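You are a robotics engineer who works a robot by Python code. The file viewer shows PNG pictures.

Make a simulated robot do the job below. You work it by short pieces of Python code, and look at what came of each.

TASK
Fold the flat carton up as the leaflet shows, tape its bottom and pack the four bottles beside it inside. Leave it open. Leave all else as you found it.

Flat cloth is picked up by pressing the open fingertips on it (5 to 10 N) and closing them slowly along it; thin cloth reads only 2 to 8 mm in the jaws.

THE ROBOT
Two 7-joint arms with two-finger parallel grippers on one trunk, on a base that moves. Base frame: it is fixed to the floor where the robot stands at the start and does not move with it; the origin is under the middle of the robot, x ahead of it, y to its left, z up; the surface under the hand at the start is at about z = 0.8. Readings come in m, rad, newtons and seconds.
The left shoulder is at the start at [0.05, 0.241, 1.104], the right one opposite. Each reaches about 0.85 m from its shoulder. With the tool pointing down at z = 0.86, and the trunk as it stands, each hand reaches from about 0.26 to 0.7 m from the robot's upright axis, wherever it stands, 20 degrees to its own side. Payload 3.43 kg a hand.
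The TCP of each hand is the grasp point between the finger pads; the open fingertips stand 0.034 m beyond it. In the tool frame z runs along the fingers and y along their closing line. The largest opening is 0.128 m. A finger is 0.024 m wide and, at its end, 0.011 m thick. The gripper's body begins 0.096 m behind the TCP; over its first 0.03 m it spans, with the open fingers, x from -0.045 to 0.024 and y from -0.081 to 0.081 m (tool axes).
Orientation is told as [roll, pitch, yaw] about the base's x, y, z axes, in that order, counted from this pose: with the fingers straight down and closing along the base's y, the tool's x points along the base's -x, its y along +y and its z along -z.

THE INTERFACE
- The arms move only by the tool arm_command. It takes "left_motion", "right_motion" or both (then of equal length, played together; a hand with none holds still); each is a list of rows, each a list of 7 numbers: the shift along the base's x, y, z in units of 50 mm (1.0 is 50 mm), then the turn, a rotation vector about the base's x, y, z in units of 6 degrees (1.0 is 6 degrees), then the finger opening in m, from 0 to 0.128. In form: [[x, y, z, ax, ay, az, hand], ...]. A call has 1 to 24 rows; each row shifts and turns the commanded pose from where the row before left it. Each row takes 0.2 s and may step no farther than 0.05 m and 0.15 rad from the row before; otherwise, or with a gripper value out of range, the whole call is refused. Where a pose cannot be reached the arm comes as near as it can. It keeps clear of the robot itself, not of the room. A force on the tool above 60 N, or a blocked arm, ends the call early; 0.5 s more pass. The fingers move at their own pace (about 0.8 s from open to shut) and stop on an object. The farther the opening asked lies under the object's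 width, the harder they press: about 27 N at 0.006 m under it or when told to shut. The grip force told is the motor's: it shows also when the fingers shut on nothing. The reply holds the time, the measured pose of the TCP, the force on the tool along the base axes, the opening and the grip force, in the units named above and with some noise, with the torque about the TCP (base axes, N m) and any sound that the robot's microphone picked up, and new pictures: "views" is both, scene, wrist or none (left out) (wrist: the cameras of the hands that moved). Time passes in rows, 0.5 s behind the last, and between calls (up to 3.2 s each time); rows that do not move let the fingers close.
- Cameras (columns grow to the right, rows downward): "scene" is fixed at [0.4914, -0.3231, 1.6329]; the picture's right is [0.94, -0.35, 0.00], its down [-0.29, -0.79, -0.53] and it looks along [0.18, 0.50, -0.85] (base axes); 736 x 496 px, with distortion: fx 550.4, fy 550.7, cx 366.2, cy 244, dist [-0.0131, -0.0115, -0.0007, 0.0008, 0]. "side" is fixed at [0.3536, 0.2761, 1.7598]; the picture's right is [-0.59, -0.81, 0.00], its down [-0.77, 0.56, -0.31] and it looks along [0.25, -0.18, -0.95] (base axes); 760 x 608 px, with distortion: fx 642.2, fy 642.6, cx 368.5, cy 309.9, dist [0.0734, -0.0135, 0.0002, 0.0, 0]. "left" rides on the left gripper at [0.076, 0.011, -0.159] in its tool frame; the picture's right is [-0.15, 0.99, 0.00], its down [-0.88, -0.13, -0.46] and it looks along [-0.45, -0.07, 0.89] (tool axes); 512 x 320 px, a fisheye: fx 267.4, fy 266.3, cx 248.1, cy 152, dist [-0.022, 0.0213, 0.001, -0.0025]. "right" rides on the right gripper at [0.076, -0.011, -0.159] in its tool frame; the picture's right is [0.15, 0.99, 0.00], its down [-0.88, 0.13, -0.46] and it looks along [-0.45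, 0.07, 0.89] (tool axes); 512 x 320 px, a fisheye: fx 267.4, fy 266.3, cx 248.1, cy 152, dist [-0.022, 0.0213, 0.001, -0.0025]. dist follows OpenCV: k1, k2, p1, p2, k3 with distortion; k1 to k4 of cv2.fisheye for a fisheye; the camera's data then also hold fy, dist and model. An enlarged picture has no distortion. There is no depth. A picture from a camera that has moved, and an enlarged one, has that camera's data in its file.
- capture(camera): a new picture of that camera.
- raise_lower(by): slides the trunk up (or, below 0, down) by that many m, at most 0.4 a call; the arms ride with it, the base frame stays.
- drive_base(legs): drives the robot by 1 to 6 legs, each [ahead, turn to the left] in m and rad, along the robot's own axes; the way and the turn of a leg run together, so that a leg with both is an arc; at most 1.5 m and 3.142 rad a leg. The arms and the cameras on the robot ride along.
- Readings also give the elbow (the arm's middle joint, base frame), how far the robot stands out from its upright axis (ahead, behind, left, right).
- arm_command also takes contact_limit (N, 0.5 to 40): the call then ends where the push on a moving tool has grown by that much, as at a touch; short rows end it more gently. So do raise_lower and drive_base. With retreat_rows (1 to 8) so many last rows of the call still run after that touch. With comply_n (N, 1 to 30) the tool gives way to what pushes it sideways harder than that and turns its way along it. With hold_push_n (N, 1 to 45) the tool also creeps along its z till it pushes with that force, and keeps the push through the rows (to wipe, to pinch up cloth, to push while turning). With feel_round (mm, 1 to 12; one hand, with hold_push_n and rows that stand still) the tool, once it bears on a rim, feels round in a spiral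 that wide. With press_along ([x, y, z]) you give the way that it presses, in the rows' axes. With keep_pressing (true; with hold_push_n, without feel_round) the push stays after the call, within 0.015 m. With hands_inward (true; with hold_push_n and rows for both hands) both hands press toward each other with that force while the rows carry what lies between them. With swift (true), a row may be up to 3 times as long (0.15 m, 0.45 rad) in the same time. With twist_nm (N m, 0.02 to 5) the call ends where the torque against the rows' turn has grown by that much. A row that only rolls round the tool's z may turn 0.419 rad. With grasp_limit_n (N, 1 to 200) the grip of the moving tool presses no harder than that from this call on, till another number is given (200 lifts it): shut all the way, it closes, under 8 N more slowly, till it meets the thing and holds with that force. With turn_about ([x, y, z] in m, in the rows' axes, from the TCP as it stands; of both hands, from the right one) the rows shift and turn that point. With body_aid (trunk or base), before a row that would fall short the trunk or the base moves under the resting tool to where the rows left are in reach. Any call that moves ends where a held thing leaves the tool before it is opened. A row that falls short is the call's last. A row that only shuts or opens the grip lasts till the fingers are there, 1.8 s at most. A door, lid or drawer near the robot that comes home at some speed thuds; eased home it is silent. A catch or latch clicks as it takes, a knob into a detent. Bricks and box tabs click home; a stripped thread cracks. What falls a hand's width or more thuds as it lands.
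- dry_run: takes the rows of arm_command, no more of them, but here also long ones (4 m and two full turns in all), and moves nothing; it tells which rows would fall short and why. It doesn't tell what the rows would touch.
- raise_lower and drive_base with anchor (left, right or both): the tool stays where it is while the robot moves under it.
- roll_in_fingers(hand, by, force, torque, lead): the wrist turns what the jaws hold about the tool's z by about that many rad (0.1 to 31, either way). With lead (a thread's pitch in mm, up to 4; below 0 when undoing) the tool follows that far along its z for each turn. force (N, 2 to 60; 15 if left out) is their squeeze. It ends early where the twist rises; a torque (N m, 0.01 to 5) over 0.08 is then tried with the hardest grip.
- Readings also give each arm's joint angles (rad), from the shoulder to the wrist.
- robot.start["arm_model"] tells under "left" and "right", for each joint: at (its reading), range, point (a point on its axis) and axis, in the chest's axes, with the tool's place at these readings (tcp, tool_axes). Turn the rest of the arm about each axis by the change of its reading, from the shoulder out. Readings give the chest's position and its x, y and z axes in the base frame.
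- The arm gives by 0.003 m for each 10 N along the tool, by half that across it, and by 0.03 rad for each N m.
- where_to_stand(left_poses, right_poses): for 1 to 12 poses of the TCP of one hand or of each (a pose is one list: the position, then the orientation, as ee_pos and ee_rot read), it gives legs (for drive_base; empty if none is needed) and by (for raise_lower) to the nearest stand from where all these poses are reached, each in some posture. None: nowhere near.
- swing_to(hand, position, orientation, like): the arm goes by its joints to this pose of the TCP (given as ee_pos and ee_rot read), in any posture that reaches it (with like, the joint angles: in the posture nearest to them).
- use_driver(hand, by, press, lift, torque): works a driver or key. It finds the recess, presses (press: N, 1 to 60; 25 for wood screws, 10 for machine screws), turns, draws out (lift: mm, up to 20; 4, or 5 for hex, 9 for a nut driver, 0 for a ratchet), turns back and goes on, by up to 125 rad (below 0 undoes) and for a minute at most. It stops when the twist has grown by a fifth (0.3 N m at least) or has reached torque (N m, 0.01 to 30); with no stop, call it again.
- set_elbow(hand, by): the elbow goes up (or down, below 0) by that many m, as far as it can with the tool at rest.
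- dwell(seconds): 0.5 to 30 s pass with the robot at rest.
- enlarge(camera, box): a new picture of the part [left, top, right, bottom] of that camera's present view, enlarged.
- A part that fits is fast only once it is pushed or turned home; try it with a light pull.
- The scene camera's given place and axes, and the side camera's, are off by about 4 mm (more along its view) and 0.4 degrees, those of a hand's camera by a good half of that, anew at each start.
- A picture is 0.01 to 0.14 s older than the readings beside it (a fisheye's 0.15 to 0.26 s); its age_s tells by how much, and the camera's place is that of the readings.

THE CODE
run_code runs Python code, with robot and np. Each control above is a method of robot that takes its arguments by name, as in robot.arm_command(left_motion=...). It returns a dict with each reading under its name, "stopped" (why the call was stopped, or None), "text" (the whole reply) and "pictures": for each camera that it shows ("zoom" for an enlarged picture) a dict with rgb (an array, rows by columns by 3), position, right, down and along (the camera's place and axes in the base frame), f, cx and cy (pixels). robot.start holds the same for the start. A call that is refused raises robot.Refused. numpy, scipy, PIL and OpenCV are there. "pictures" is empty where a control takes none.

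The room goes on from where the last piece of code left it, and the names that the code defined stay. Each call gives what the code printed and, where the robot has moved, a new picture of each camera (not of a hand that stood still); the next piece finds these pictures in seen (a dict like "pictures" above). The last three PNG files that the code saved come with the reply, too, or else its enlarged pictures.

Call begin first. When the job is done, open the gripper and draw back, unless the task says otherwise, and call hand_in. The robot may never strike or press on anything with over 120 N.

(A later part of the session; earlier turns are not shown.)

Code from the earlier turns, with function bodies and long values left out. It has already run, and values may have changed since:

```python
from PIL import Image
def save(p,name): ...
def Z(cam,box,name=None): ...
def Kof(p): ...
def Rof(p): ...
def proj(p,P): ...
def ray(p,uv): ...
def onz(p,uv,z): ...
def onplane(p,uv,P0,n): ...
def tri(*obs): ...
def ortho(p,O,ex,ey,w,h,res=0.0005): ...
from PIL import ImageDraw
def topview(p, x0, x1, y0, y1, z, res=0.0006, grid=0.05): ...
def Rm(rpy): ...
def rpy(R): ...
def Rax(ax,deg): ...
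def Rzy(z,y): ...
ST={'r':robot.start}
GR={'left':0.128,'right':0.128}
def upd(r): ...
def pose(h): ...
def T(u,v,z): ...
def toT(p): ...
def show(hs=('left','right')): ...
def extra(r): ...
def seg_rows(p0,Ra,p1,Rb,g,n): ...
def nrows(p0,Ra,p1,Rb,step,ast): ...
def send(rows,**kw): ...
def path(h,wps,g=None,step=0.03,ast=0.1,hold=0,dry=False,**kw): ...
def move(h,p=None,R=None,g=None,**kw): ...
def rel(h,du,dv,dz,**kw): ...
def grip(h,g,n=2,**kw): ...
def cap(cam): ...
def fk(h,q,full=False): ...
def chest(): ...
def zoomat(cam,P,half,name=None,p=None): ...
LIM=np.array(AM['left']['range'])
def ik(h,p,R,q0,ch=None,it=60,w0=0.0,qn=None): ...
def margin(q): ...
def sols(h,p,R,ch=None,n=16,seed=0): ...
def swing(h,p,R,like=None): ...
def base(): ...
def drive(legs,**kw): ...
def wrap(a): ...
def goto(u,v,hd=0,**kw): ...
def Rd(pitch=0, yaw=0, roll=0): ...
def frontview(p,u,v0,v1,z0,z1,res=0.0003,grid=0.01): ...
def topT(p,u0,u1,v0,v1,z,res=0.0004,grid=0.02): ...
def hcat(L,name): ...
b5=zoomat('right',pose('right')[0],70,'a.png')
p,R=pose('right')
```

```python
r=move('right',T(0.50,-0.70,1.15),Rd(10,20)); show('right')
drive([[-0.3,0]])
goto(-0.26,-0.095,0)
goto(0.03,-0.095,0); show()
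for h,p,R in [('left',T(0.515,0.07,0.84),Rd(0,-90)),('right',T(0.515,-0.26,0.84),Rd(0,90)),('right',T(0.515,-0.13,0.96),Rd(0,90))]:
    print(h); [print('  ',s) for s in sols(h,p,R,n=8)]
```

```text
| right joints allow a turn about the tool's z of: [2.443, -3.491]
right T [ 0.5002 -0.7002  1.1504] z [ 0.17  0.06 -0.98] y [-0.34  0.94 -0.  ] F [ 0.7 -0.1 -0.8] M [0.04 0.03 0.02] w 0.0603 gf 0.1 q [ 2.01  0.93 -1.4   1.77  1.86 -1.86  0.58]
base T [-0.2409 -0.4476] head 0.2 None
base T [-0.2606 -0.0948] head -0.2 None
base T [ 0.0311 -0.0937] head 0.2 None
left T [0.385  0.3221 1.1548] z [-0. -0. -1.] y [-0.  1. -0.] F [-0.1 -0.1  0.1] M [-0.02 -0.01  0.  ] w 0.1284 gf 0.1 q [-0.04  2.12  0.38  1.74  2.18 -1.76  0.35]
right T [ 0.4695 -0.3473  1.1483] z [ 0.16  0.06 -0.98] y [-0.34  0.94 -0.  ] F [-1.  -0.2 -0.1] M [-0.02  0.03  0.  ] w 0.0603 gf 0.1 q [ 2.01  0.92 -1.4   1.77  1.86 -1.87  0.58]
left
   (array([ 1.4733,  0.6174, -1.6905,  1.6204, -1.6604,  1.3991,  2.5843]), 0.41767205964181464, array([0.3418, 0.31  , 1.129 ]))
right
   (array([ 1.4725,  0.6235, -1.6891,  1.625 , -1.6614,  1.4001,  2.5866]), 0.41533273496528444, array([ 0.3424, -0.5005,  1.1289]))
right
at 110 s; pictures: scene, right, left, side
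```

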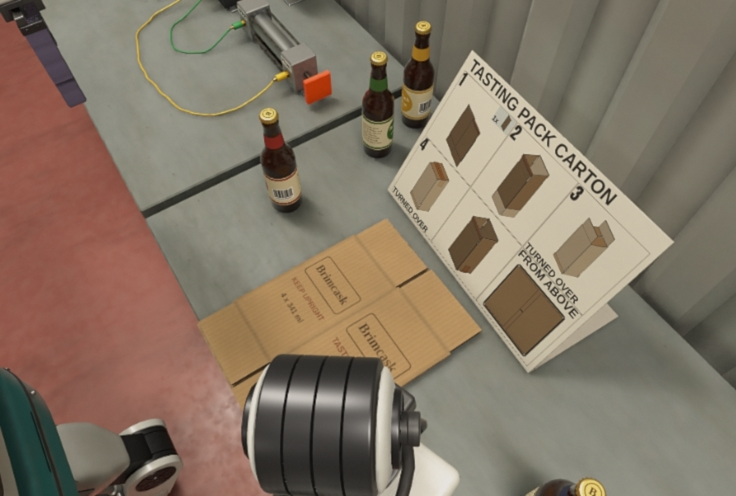

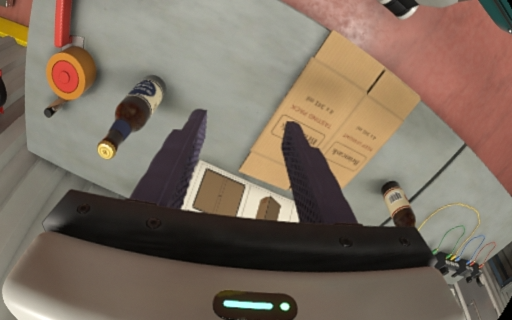

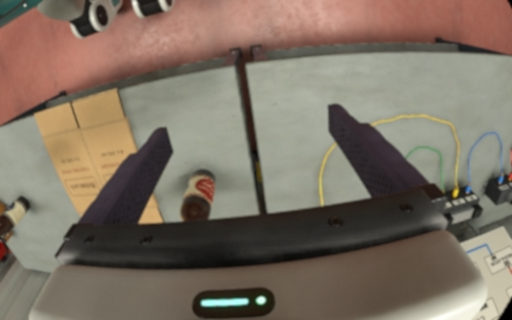

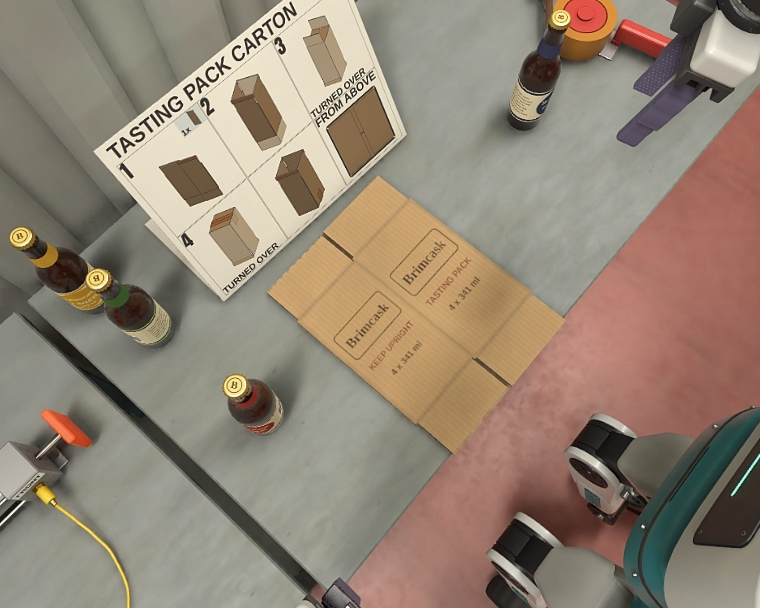

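```python
SEEDS=[[1.5,0.6,-1.6,1.5,1.5,-1.5,0],[0.5,0.3,-0.6,1.7,0,-1.0,0.5],[0.8,0.7,-1.0,1.6,0.3,0.7,0],[0,2.0,0.5,1.7,2.0,-1.5,0.3],[2.0,1.0,-1.2,1.4,0.5,0.5,0]]
def flips(q):
    out=[]
    for s5 in (0,np.pi,-np.pi):
        for s7 in ((0,2*np.pi,-2*np.pi) if s5==0 else (np.pi,-np.pi)):
            a=np.array(q); a[4]+=s5; a[6]+=s7
            if s5: a[5]*=-1
            if margin(a)>-0.3: out.append(a)
    return out
def sols(h,p,R,ch=None,n=3,seed=0):
    rg=np.random.default_rng(seed); out=[]; c,Rc=ch or chest()
    todo=[np.array(s,float) for s in SEEDS]+[rg.uniform(LIM[:,0]*0.7,LIM[:,1]*0.7) for i in range(n)]
    k=0; n0=len(todo)
    while k<len(todo):
        q,e=ik(h,p,R,np.clip(todo[k],LIM[:,0],LIM[:,1]),ch,it=40,w0=0.5); k+=1
        if e<1e-3 and all(np.abs(q-o[0]).max()>0.45 for o in out):
            out.append((q.round(2),round(margin(q),2),toT(c+Rc@fk(h,q,True)[2][3]).round(2)))
            if k<=n0: todo+=flips(q)
    return sorted(out,key=lambda o:-o[1])
def psols(*a,**k):
    for s in sols(*a,**k): print('   ',*s)
psols('left',T(0.47,0.12,1.14),Rd(10,-90))
psols('right',T(0.515,-0.13,0.96),Rd(0,90))
r=swing('left',T(0.47,0.14,1.15),Rd(15,-90),[1.9,0.6,-1.5,1.5,1.9,-1.8,-0.6]); show('left')
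r=move('right',T(0.50,-0.28,1.05),Rd(0,90),g=0.07); show('right')
```

```text
[ 2.1   0.83 -1.61  1.64  2.08 -1.76 -0.68] 0.25 [0.27 0.36 1.27]
    [ 2.02  0.83 -1.5   1.64 -1.11  1.81  2.49] 0.2 [0.28 0.36 1.26]
    [-0.7   2.38  1.04  1.64  2.3  -1.55 -0.83] 0.19 [0.24 0.35 1.33]
    [-0.55  2.46  0.81  1.64 -0.71  1.45  2.21] 0.1 [0.22 0.33 1.36]
    [ 1.73  0.27 -1.66  1.45  1.73 -1.54 -0.4 ] 0.47 [ 0.38 -0.4   1.2 ]
    [ 1.91  0.23 -1.92  1.45 -1.21  1.36  2.7 ] 0.3 [ 0.37 -0.39  1.25]
    [ 1.35  0.21 -1.14  1.45 -1.85  1.92  2.72] 0.09 [ 0.38 -0.38  1.1 ]
left T [0.4703 0.1395 1.1505] z [-0.   -0.26 -0.97] y [ 1. -0.  0.] F [ 0.8 -0.3  0.4] M [0.01 0.01 0.01] w 0.1284 gf 0.0 q [ 2.15  0.9  -1.67  1.61  2.15 -1.73 -0.77]
  | right joints allow a turn about the tool's z of: [3.665, -2.443]
right T [ 0.5    -0.2787  1.0499] z [-0.  0. -1.] y [-1.    0.01  0.  ] F [0.5 0.4 0.4] M [-0.04 -0.03 -0.01] w 0.0703 gf 0.0 q [ 1.76  0.68 -1.43  1.65  1.75 -1.82 -0.56]
at 118 s; pictures: scene, right, left, side
```

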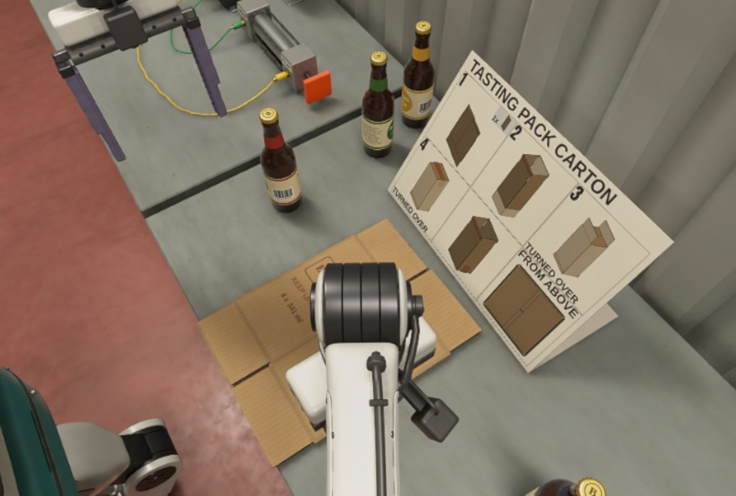

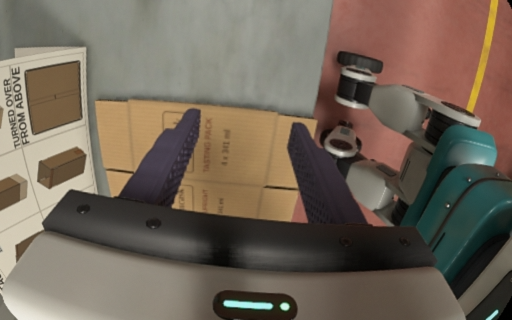

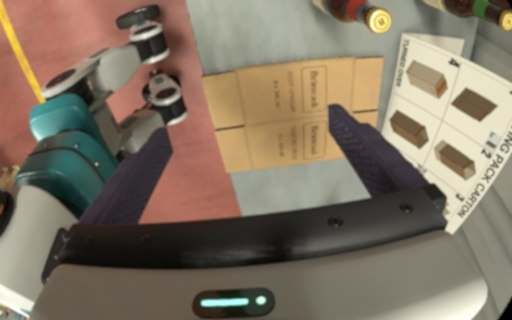

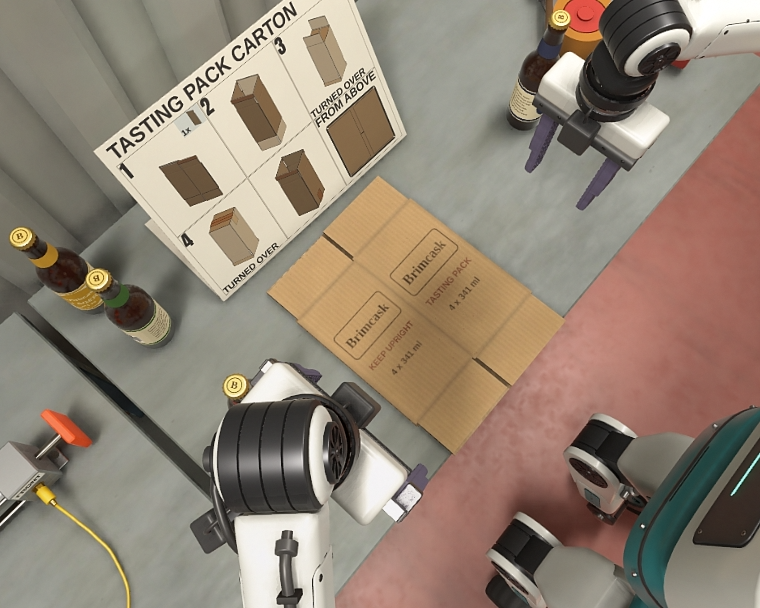

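```python
def toolview(p,h,x,y0=-0.11,y1=0.11,z0=-0.2,z1=0.05,res=0.0004):
    P,R=pose(h); im=Image.fromarray(ortho(p,P+R@[x,y0,z0],R[:,1],R[:,2],y1-y0,z1-z0,res)); d=ImageDraw.Draw(im)
    for z in np.arange(z0,z1,0.02):
        d.text((0,(z-z0)/res),'%.2f'%z,fill=(255,255,0))
        for y in np.arange(-0.1,y1,0.01): a,b=(y-y0)/res,(z-z0)/res; d.line([a-1,b,a+1,b],fill=(0,255,255)); d.line([a,b-1,a,b+1],fill=(0,255,255))
    for y in np.arange(-0.1,y1,0.02): d.text(((y-y0)/res,0),'%.2f'%y,fill=(255,255,0))
    return im
r=move('left',T(0.50,0.07,1.02),Rd(0,-90),g=0.07); show('left')
P,R=pose('left'); hl=zoomat('scene',P-R[:,2]*0.07,130,'b.png')
P,R=pose('right'); hr=zoomat('side',P-R[:,2]*0.07,130,'c.png')
hcat([toolview(hl,'left',-0.012),toolview(hr,'right',-0.012)],'a.png')
```

```text
| left joints allow a turn about the tool's z of: [2.443, -3.84]
left T [0.5008 0.0715 1.0192] z [-0. -0. -1.] y [ 1. -0.  0.] F [ 0.9 -0.7  0.4] M [-0.04  0.01  0.01] w 0.0702 gf 0.1 q [ 1.99  0.62 -1.84  1.67  1.91 -1.52 -0.58]
at 120 s; pictures: scene, left, side, b.png, c.png, a.png
```

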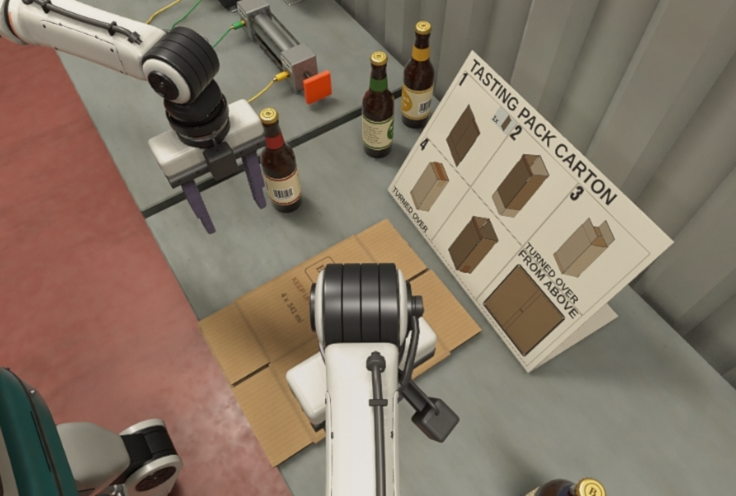

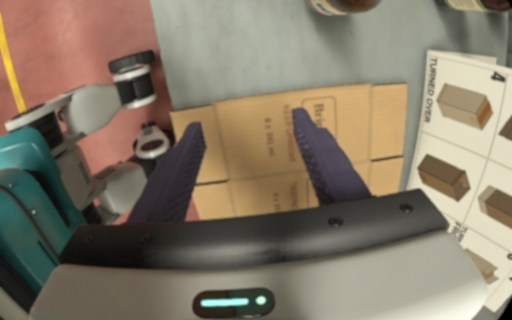

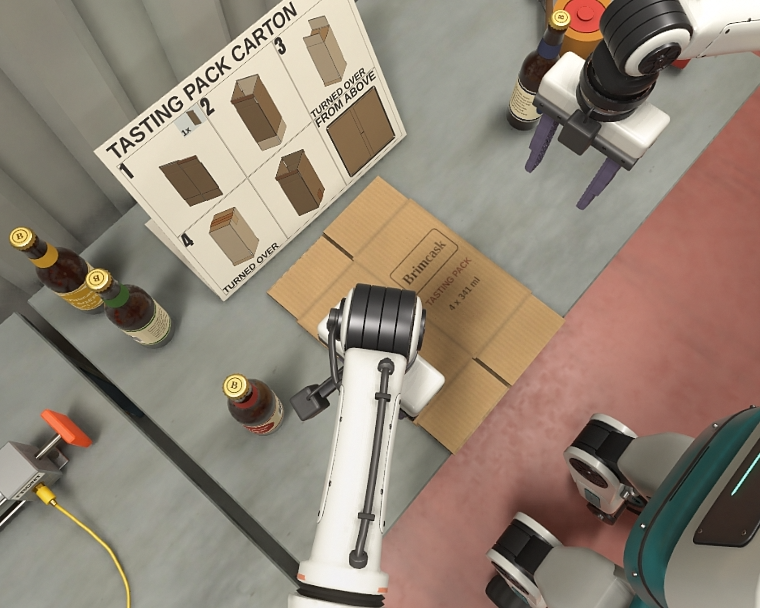

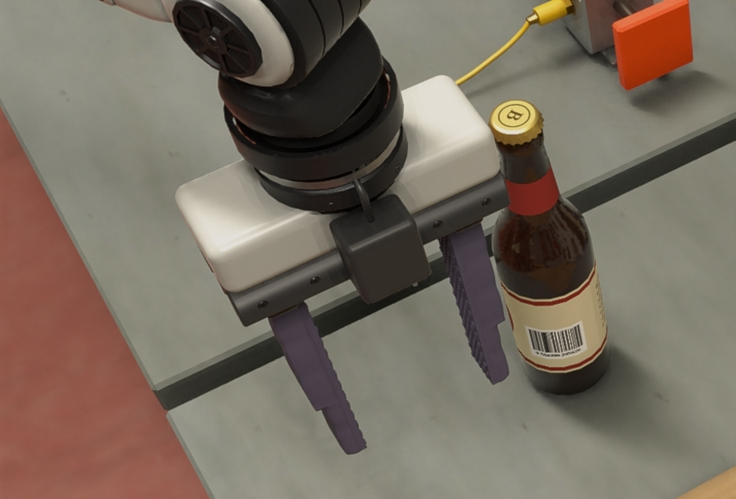

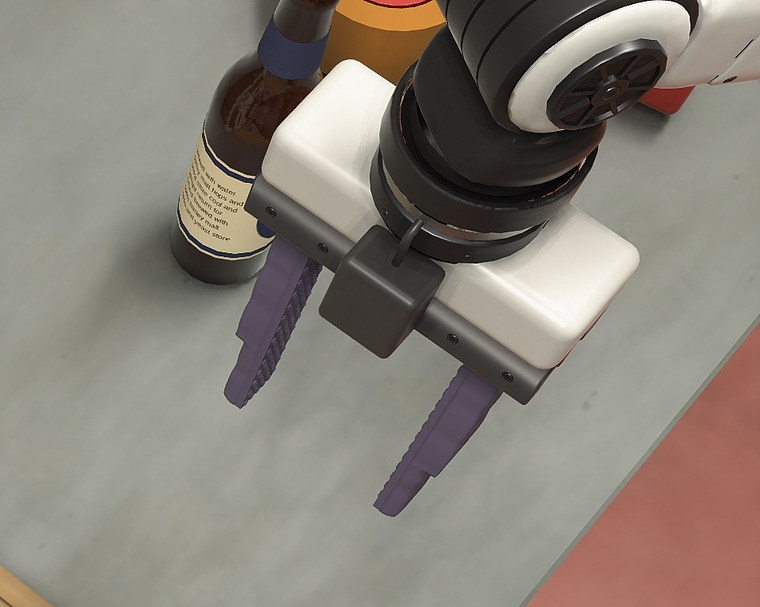

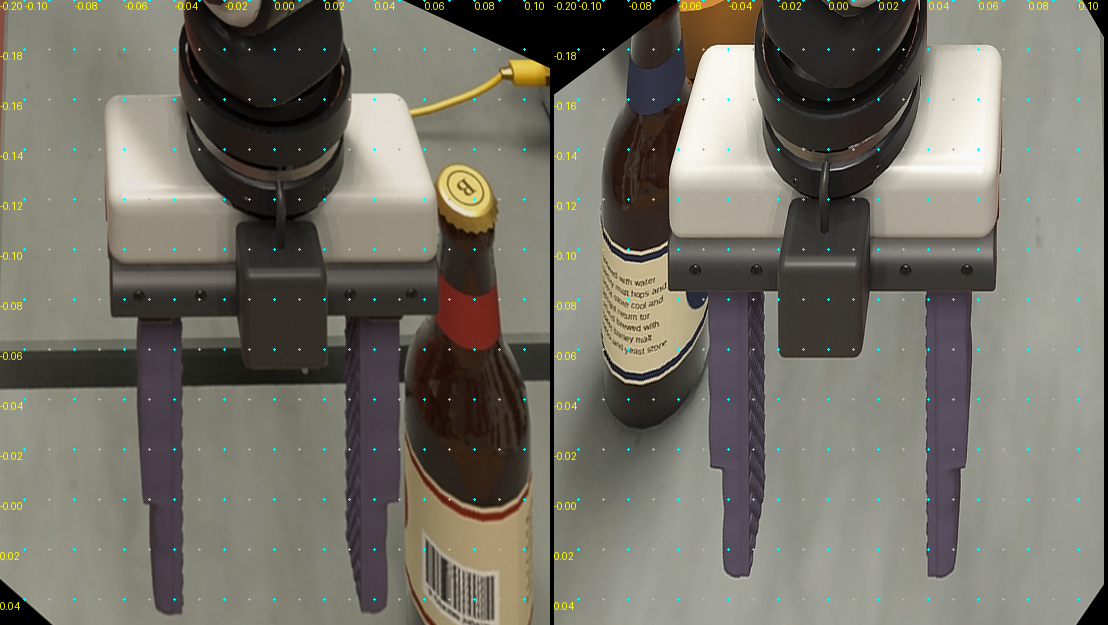

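```python
def both(wl,wr,gl=None,gr=None,step=0.03,ast=0.1,hold=0,**kw):
    pl,Rl=pose('left'); pr_,Rr=pose('right'); gl=GR['left'] if gl is None else gl; gr=GR['right'] if gr is None else gr
    L=[];Q=[]
    for a,b in zip(wl,wr):
        p1=pl if a[0] is None else np.array(a[0]); R1=Rl if a[1] is None else a[1]
        p2=pr_ if b[0] is None else np.array(b[0]); R2=Rr if b[1] is None else b[1]
        n=max(nrows(pl,Rl,p1,R1,step,ast),nrows(pr_,Rr,p2,R2,step,ast))
        L+=seg_rows(pl,Rl,p1,R1,gl,n); Q+=seg_rows(pr_,Rr,p2,R2,gr,n); pl,Rl,pr_,Rr=p1,R1,p2,R2
    L+=[[0,0,0,0,0,0,gl]]*hold; Q+=[[0,0,0,0,0,0,gr]]*hold
    return send({'left':L,'right':Q},**kw)
def extra(r):
    L=[l for l in r['text'].split('\n') if not l.startswith(('left_','right_','time:','trunk travel','robot x','stands out','chest ','left joints allow','right joints allow','stopped in'))]
    if L: print('  |',' / '.join(L))
def show(hs=('left','right')):
    r=ST['r']
    if isinstance(hs,str): hs=[hs]
    for h in hs:
        p,R=pose(h)
        print(h[0],toT(p),'z',toT(R[:,2]).round(2),'y',toT(R[:,1]).round(2),'F',toT(r[h+'_wrist_force']).round(1),'M',toT(r[h+'_wrist_torque']).round(2),'w',r[h+'_grip_width'],r[h+'_gripper_force'],'q',np.round(r[h+'_joint angles'],2))
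def dwell(s=0.6): return upd(robot.dwell(seconds=s))
r=both([(T(0.51,0.07,0.86),Rd(0,-90))],[(T(0.51,-0.26,0.86),Rd(0,90))]); show()
for h in ('left','right'):
    p=pose(h)[0]; r=move(h,[p[0],p[1],0.825],step=0.004,contact_limit=3); r=dwell(); show(h)
a=zoomat('left',T(0.53,0.04,0.805),90); b=zoomat('right',T(0.53,-0.23,0.805),90); hcat([a['rgb'],b['rgb']],'a.png')
hcat([topT(a,0.42,0.62,-0.02,0.1,0.807),topT(b,0.42,0.62,-0.29,-0.17,0.812)],'b.png')
```

```text
l [0.5087 0.069  0.8607] z [ 0.  0. -1.] y [ 1. -0.  0.] F [0.1 0.7 0.4] M [-0.   -0.02  0.02] w 0.0702 0.1 q [ 1.73  0.58 -1.99  1.66  1.68 -1.23 -0.54]
r [ 0.5104 -0.2599  0.8602] z [-0.  0. -1.] y [-1. -0.  0.] F [0.9 0.3 0. ] M [-0.02 -0.02  0.03] w 0.0703 0.0 q [ 1.46  0.64 -1.62  1.66  1.47 -1.47 -0.55]
STOPPED stopped in row 9 (left hand): the force on the tool changed by as much as was asked; the commanded pose now lies on the row's line, as far along as the tool got
l [0.5092 0.0694 0.8365] z [ 0.  0. -1.] y [ 1. -0.  0.] F [0.7 0.6 1.5] M [0.02 0.02 0.04] w 0.0702 0.1 q [ 1.68  0.57 -2.    1.64  1.63 -1.2  -0.53]
STOPPED stopped in row 9 (right hand): the force on the tool changed by as much as was asked; the commanded pose now lies on the row's line, as far along as the tool got
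r [ 0.51   -0.2605  0.8351] z [-0.  0. -1.] y [-1. -0.  0.] F [-0.9  1.   0.4] M [-0.03  0.02  0.03] w 0.0703 0.0 q [ 1.41  0.64 -1.63  1.64  1.43 -1.43 -0.55]
at 127 s; pictures: scene, right, left, side, a.png, b.png
```

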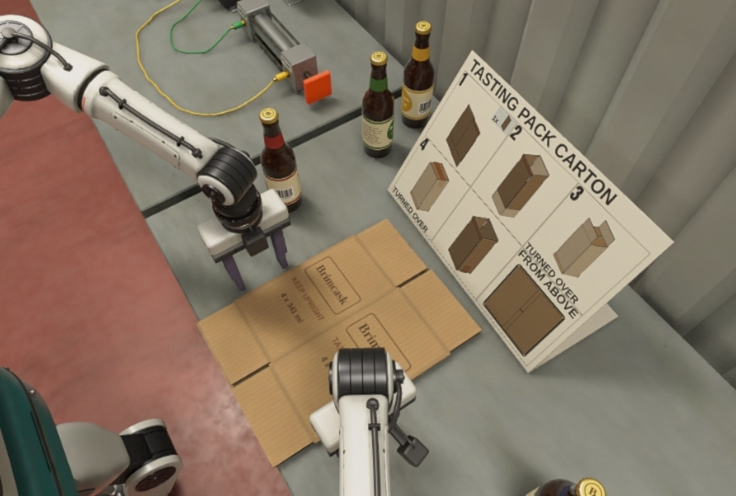

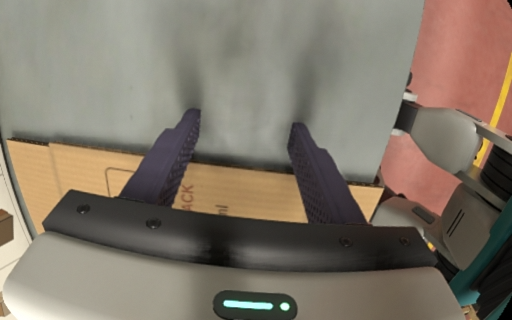

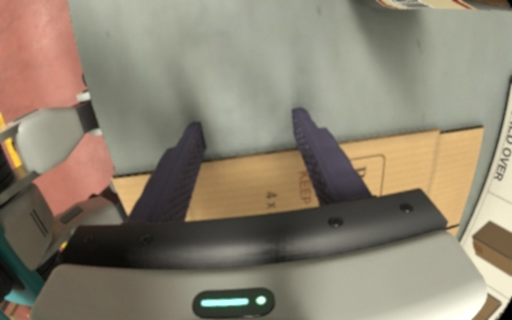

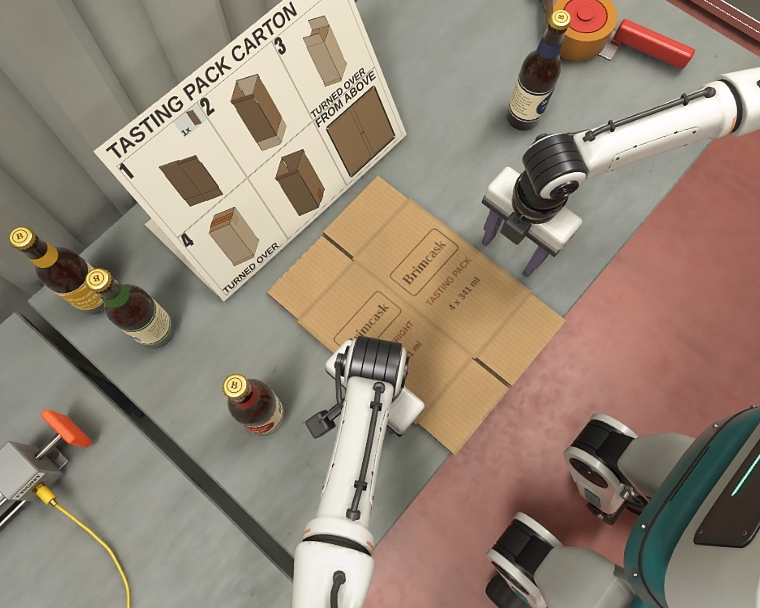

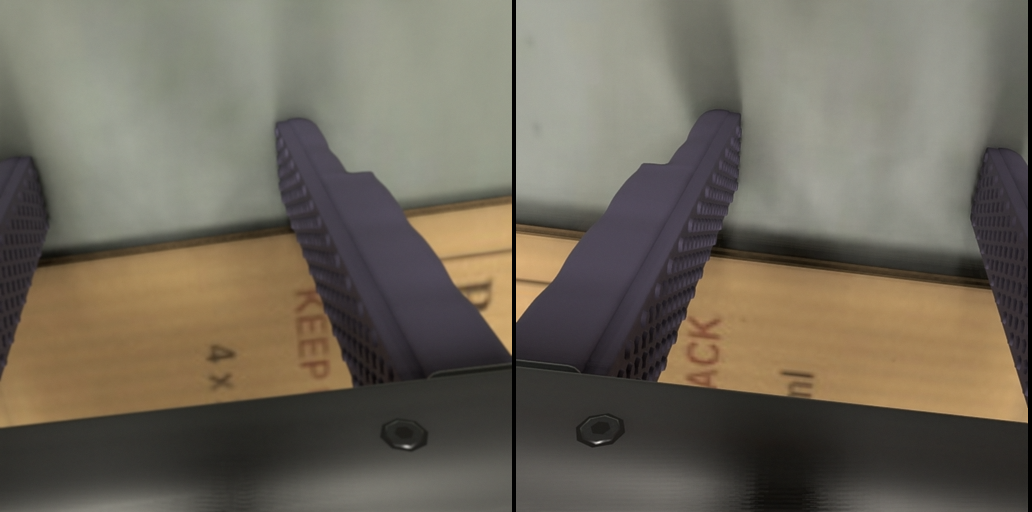

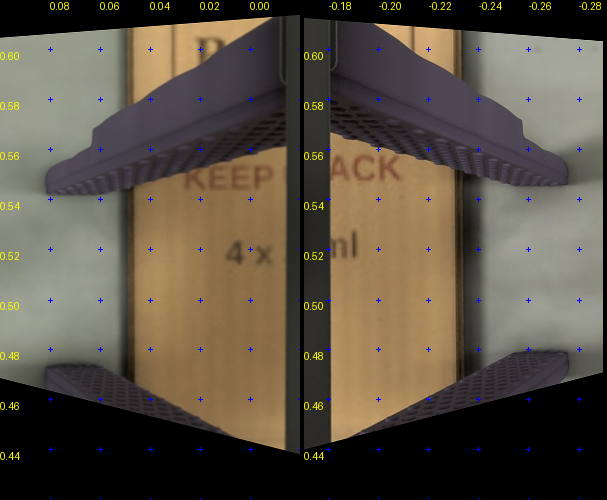

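```python
def row(d=(0,0,0),w=(0,0,0),g=0.0):
    # d: shift in table frame (m); w: rotation vector in table frame (deg)
    return [float(a) for a in (*(T(*d)/0.05),*(T(*w)/6.0),g)]
def steps(h,ds,g=None,hold=0,**kw):
    g=GR[h] if g is None else g
    return send({h:[row(d,g=g) for d in ds]+[row(g=g)]*hold},**kw)
r=both([(T(0.51,0.069,0.8372),Rd(0,-90)),(T(0.51,0.059,0.8372),None)],[(T(0.51,-0.26,0.8362),Rd(0,90)),(T(0.51,-0.25,0.8362),None)],step=0.005); show()
r=steps('right',[(0,0.0015,0)]*12,contact_limit=5); r=dwell(); show()
a=zoomat('left',T(0.53,0.04,0.805),90); b=zoomat('right',T(0.53,-0.23,0.805),90); hcat([a['rgb'],b['rgb']],'a.png')
```

```text
l [0.5107 0.0599 0.8355] z [ 0.  0. -1.] y [ 1. -0.  0.] F [ 0.7 -0.1  0.5] M [ 0.03 -0.01  0.  ] w 0.0702 0.0 q [ 1.67  0.54 -1.99  1.63  1.64 -1.2  -0.52]
r [ 0.5113 -0.2496  0.8355] z [-0.  0. -1.] y [-1. -0.  0.] F [ 0.1  0.2 -0.2] M [-0.05  0.02 -0.02] w 0.0703 0.0 q [ 1.41  0.61 -1.63  1.63  1.43 -1.43 -0.53]
STOPPED stopped in row 11 (right hand): the force on the tool changed by as much as was asked; the commanded pose now lies on the row's line, as far along as the tool got
l [0.5111 0.0608 0.8355] z [ 0.    0.01 -1.  ] y [1. 0. 0.] F [-0.3  0.2 -0.5] M [ 0.02 -0.01 -0.04] w 0.0702 0.0 q [ 1.67  0.55 -1.99  1.63  1.64 -1.2  -0.52]
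r [ 0.509  -0.2396  0.8353] z [ 0.  0. -1.] y [-1. -0. -0.] F [ 0.3  0.4 -0.5] M [-0.04 -0.03  0.03] w 0.0703 0.0 q [ 1.41  0.58 -1.62  1.62  1.42 -1.43 -0.52]
at 132 s; pictures: scene, right, left, side, a.png
```

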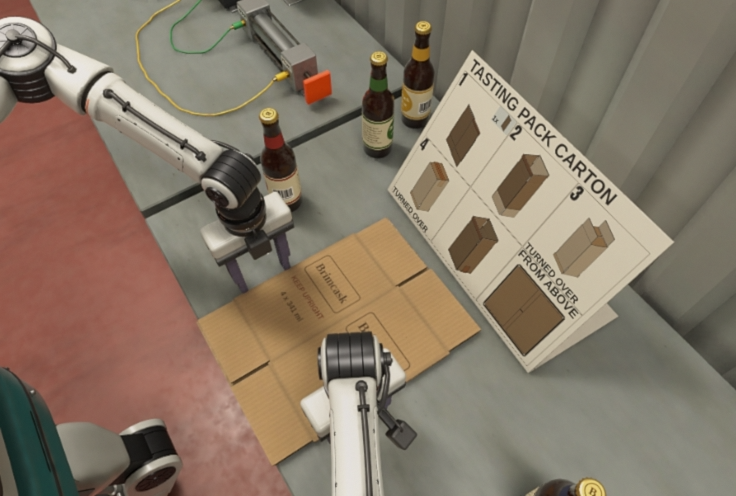

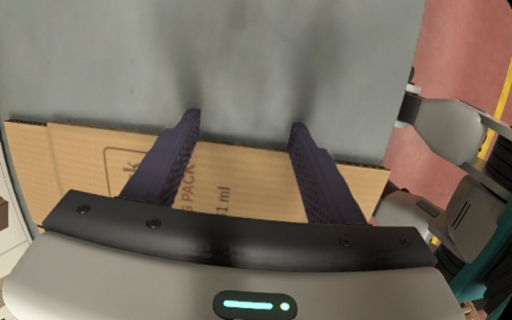

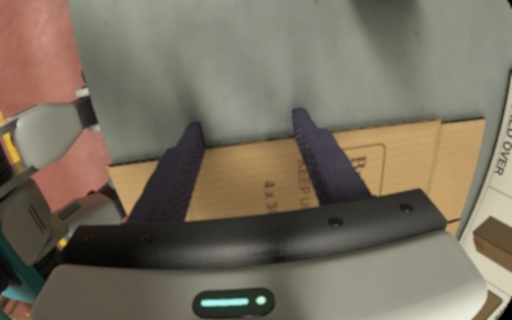

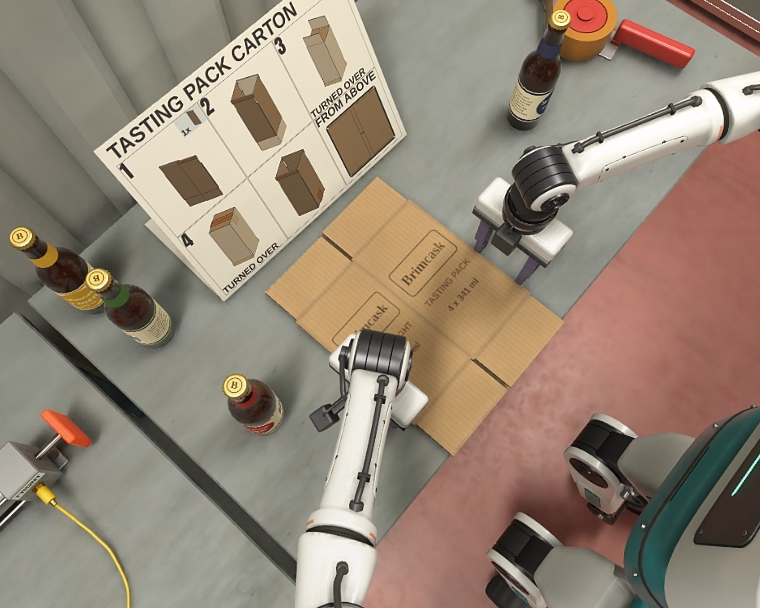

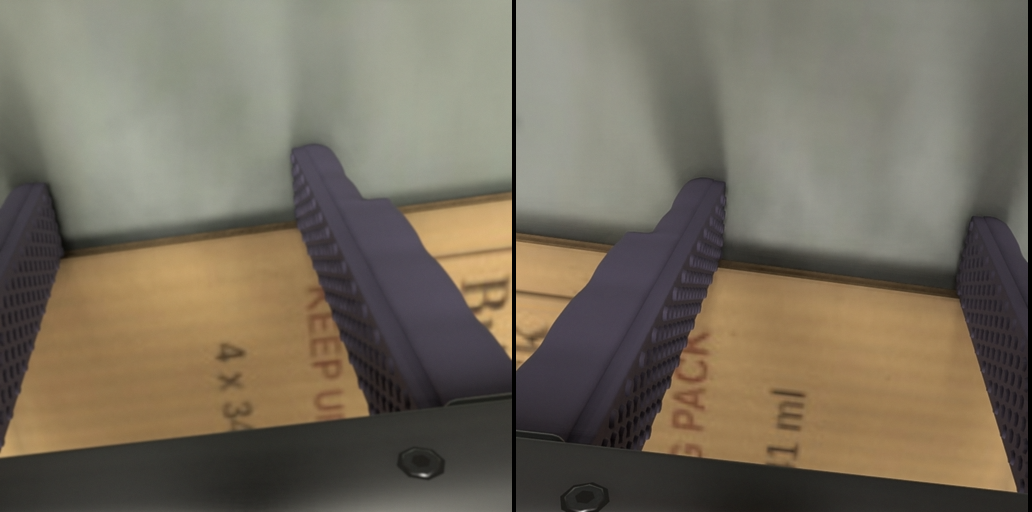

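```python
WB=0.132
r=steps('right',[(0,0.001,0)]*3,hold=3); show()
def arc(t0,t1,dt=1.5,kz=1.0):
    n=int(np.ceil(abs(t1-t0)/dt)); ts=np.radians(np.linspace(t0,t1,n+1))
    return [(0,-WB*(np.cos(b)-np.cos(a)),kz*WB*(np.sin(b)-np.sin(a))) for a,b in zip(ts[:-1],ts[1:])]
r=steps('right',arc(2.3,10,1.0,0.85),hold=3); show()
r=steps('right',arc(10,18,1.0,0.9),hold=3); show()
a=zoomat('scene',T(0.45,-0.09,0.83),130,'a.png')
```

```text
l [0.5113 0.0615 0.8356] z [ 0.    0.01 -1.  ] y [1. 0. 0.] F [-0.6  3.  -0.5] M [0.08 0.   0.  ] w 0.0702 0.1 q [ 1.67  0.55 -1.99  1.63  1.64 -1.21 -0.52]
r [ 0.5101 -0.2372  0.8347] z [ 0. -0. -1.] y [-1. -0. -0.] F [-0.3 -2.7 -1. ] M [-0.07 -0.03  0.03] w 0.0705 0.6 q [ 1.41  0.57 -1.62  1.62  1.42 -1.44 -0.51]
l [0.5112 0.0631 0.8342] z [-0.    0.01 -1.  ] y [ 1.  0. -0.] F [ 0.6  4.1 -1.2] M [0.16 0.   0.01] w 0.0702 0.1 q [ 1.67  0.55 -1.99  1.62  1.64 -1.21 -0.52]
r [ 0.5109 -0.2366  0.8497] z [ 0.   -0.01 -1.  ] y [-1. -0. -0.] F [ 0.3 -4.8  0.4] M [-0.14  0.02  0.06] w 0.0705 0.1 q [ 1.43  0.57 -1.61  1.63  1.44 -1.47 -0.51]
l [0.511  0.0652 0.8351] z [ 0.    0.01 -1.  ] y [1. 0. 0.] F [ 0.7  7.6 -0.9] M [ 0.2  -0.07 -0.04] w 0.0702 0.0 q [ 1.67  0.55 -1.99  1.63  1.63 -1.21 -0.52]
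r [ 0.5107 -0.2327  0.8663] z [ 0.   -0.01 -1.  ] y [-1. -0.  0.] F [-0.7 -7.3 -0.3] M [-0.2  -0.06  0.09] w 0.0705 0.0 q [ 1.45  0.56 -1.59  1.64  1.46 -1.5  -0.49]
at 138 s; pictures: scene, right, left, side, a.png
```

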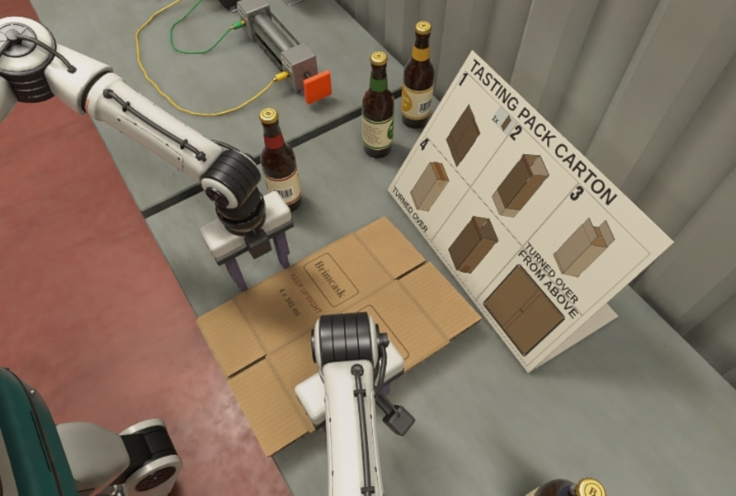

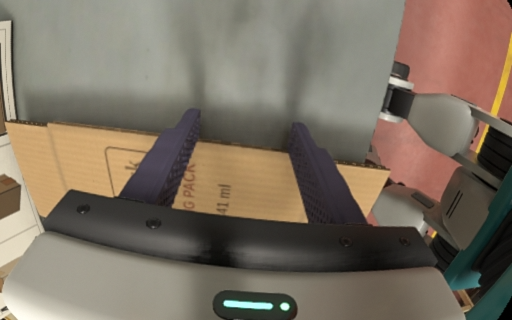

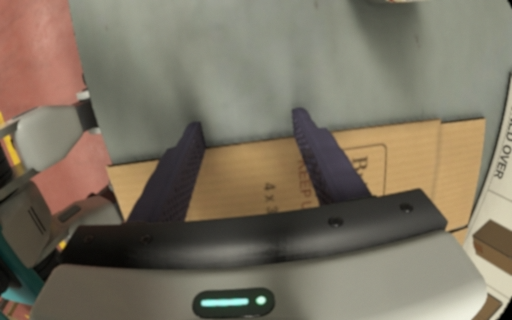

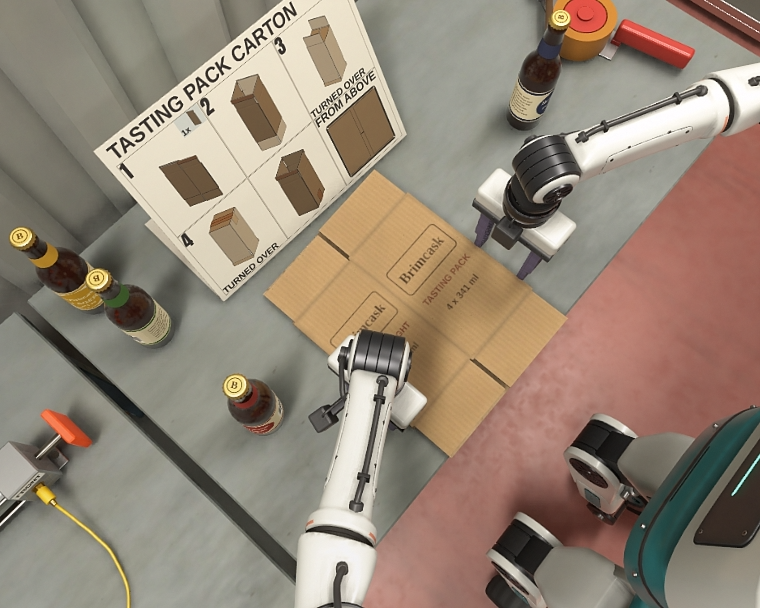

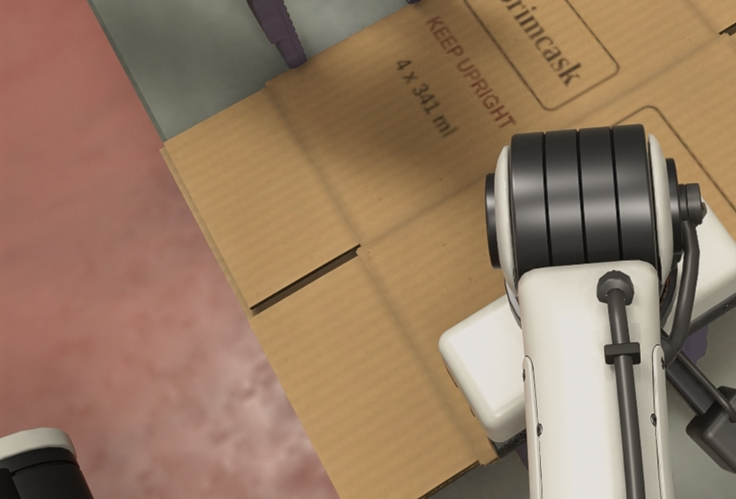

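```python
for i in range(3):
    r=steps('right',[(0,0.001,0.0008)]*4,hold=3); show()
a=zoomat('scene',T(0.45,-0.09,0.83),130,'a.png')
```

```text
l [0.5107 0.0652 0.8341] z [ 0.    0.02 -1.  ] y [1. 0. 0.] F [ 1.1  9.4 -0.4] M [ 0.28 -0.06 -0.05] w 0.0702 0.4 q [ 1.67  0.55 -2.    1.63  1.63 -1.21 -0.52]
r [ 0.5108 -0.2302  0.8688] z [ 0.   -0.01 -1.  ] y [-1. -0. -0.] F [-1.2 -9.7  1.2] M [-0.28 -0.07  0.12] w 0.0705 0.2 q [ 1.46  0.56 -1.59  1.63  1.46 -1.51 -0.49]
l [0.5115 0.0668 0.8346] z [ 0.    0.03 -1.  ] y [1. 0. 0.] F [ 0.8 11.6  0.1] M [ 0.38 -0.06 -0.1 ] w 0.0702 0.0 q [ 1.67  0.55 -2.    1.63  1.63 -1.22 -0.52]
r [ 0.5106 -0.2298  0.8721] z [ 0.01 -0.02 -1.  ] y [-1.   -0.   -0.01] F [ -0.6 -13.9   1.1] M [-0.46 -0.08  0.14] w 0.0705 0.1 q [ 1.46  0.55 -1.59  1.63  1.46 -1.52 -0.48]
l [0.5122 0.0681 0.8354] z [ 0.    0.03 -1.  ] y [1. 0. 0.] F [ 0.3 16.6  0.7] M [ 0.47 -0.09 -0.12] w 0.0702 0.0 q [ 1.68  0.55 -2.    1.63  1.63 -1.22 -0.52]
r [ 0.5115 -0.2255  0.8769] z [ 0.   -0.03 -1.  ] y [-1. -0. -0.] F [ -1.2 -17.4   2. ] M [-0.56 -0.09  0.21] w 0.0705 0.2 q [ 1.47  0.53 -1.58  1.62  1.47 -1.54 -0.48]
at 142 s; pictures: scene, right, left, side, a.png
```

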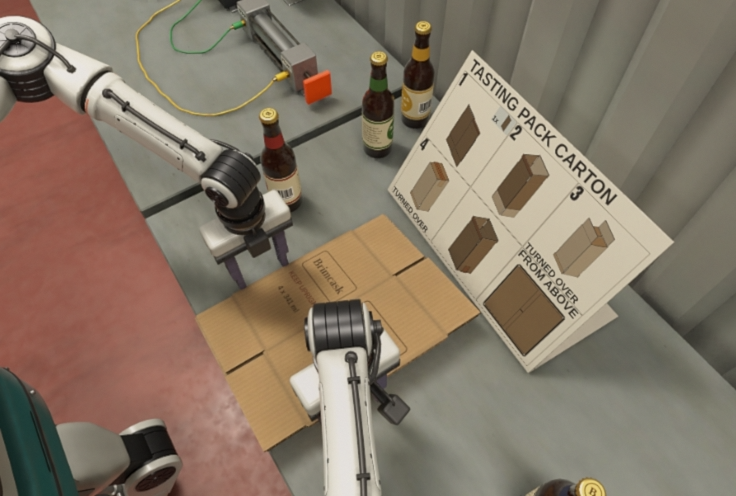

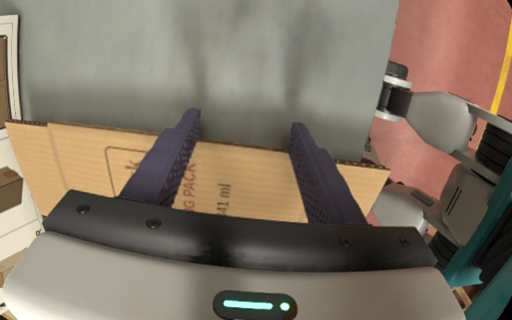

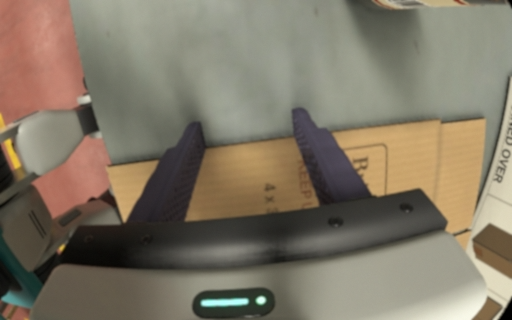

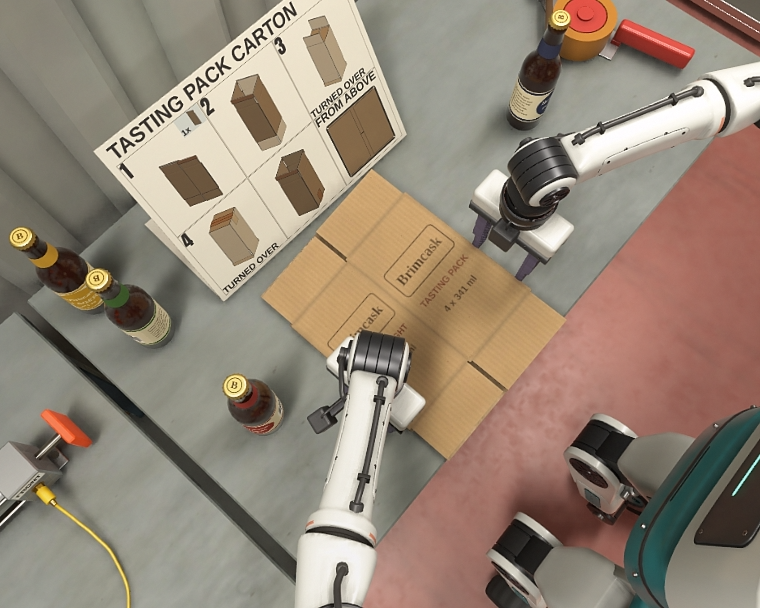

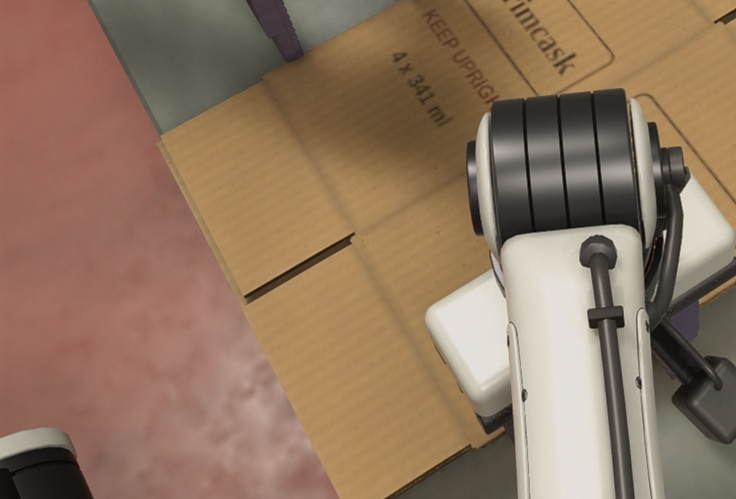

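```python
a=zoomat('scene',T(0.42,-0.09,0.83),110); b=zoomat('side',T(0.42,-0.09,0.83),110)
hcat([a['rgb'],b['rgb']],'a.png')
Image.fromarray(np.vstack([np.array(frontview(a,0.376,-0.26,0.08,0.76,0.9,0.0003)),np.array(frontview(b,0.376,-0.26,0.08,0.76,0.9,0.0003))])).save('b.png')
```

```text
at 142 s; pictures: a.png, b.png
```

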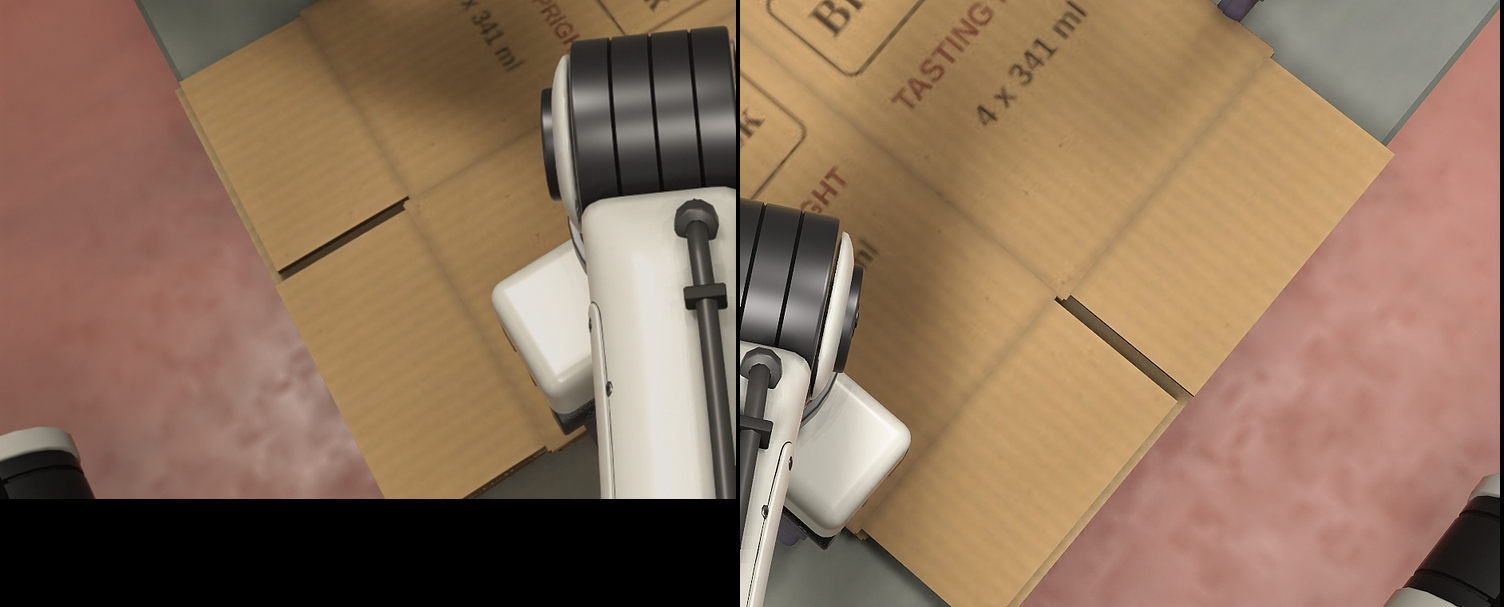

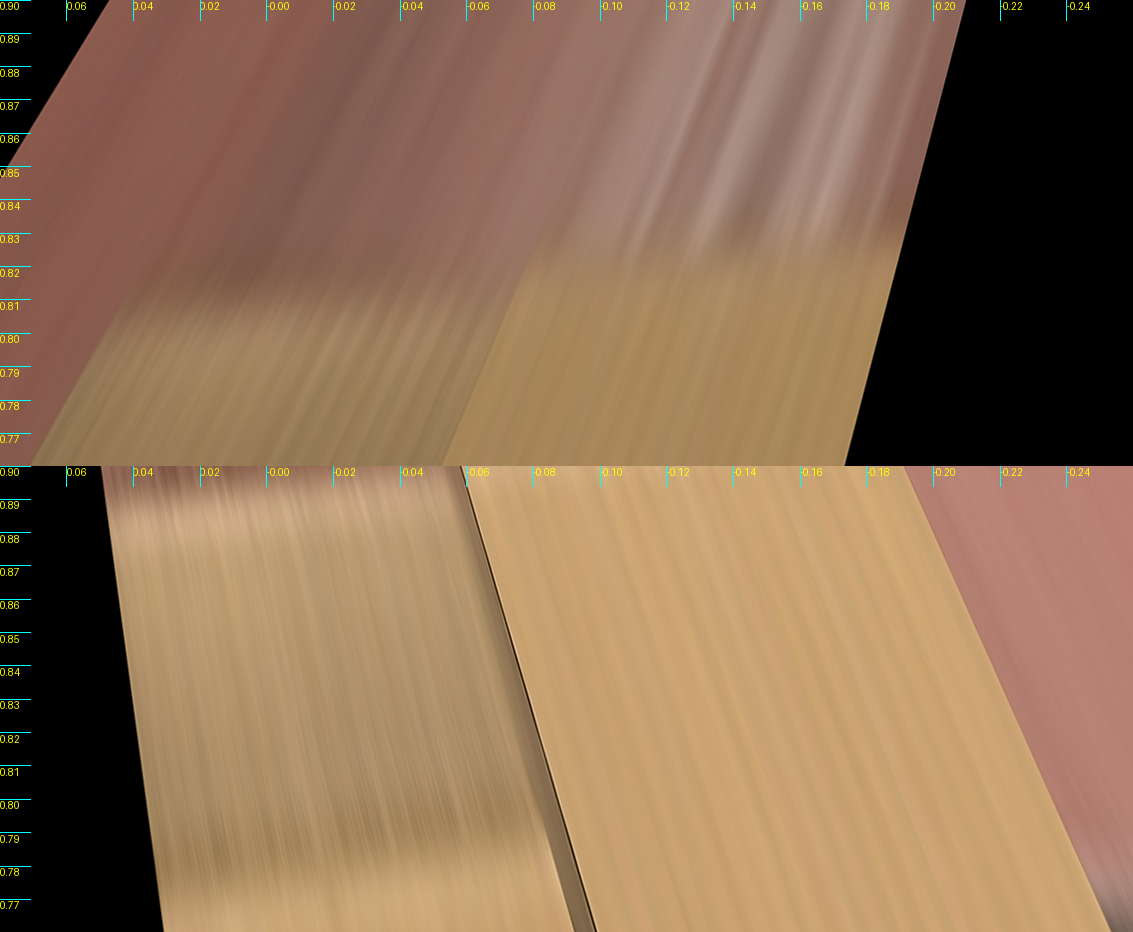

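```python
pp={'Dleft':((181,83),(1006-740,607)),'Dflap_r':((278,272),(1177-740,402)),'Cflap_l':((278,287),(1195-740,397)),'slot':((407,197),(1056-740,300)),'Ccrease_r':((552,452),(1274-740,51)),'Dcrease_l':((300,14),(858-740,541))}
Q={}
for k,(s,t) in pp.items():
    P,e=tri((a,s),(b,t)); Q[k]=toT(P); print(k,toT(P),e)
def ang(p,q): d=q-p; return np.degrees(np.arctan2(d[2],-d[1]))
print('D',ang(Q['Dcrease_l'],Q['slot']),'C',ang(Q['slot'],Q['Ccrease_r']))
```

```text
Dleft [0.3791 0.0402 0.8182] [0.0018, 0.0018]
Dflap_r [ 0.3785 -0.0738  0.8231] [0.0017, 0.0017]
Cflap_l [ 0.3748 -0.0804  0.8236] [0.0024, 0.0024]
slot [ 0.4447 -0.0742  0.8245] [0.0014, 0.0014]
Ccrease_r [ 0.4425 -0.2178  0.8476] [0.0018, 0.0018]
Dcrease_l [0.4444 0.0567 0.7939] [0.0024, 0.0024]
D 13.139375342623858 C 9.13781662854814
at 142 s; pictures: none, as the robot has not moved
```

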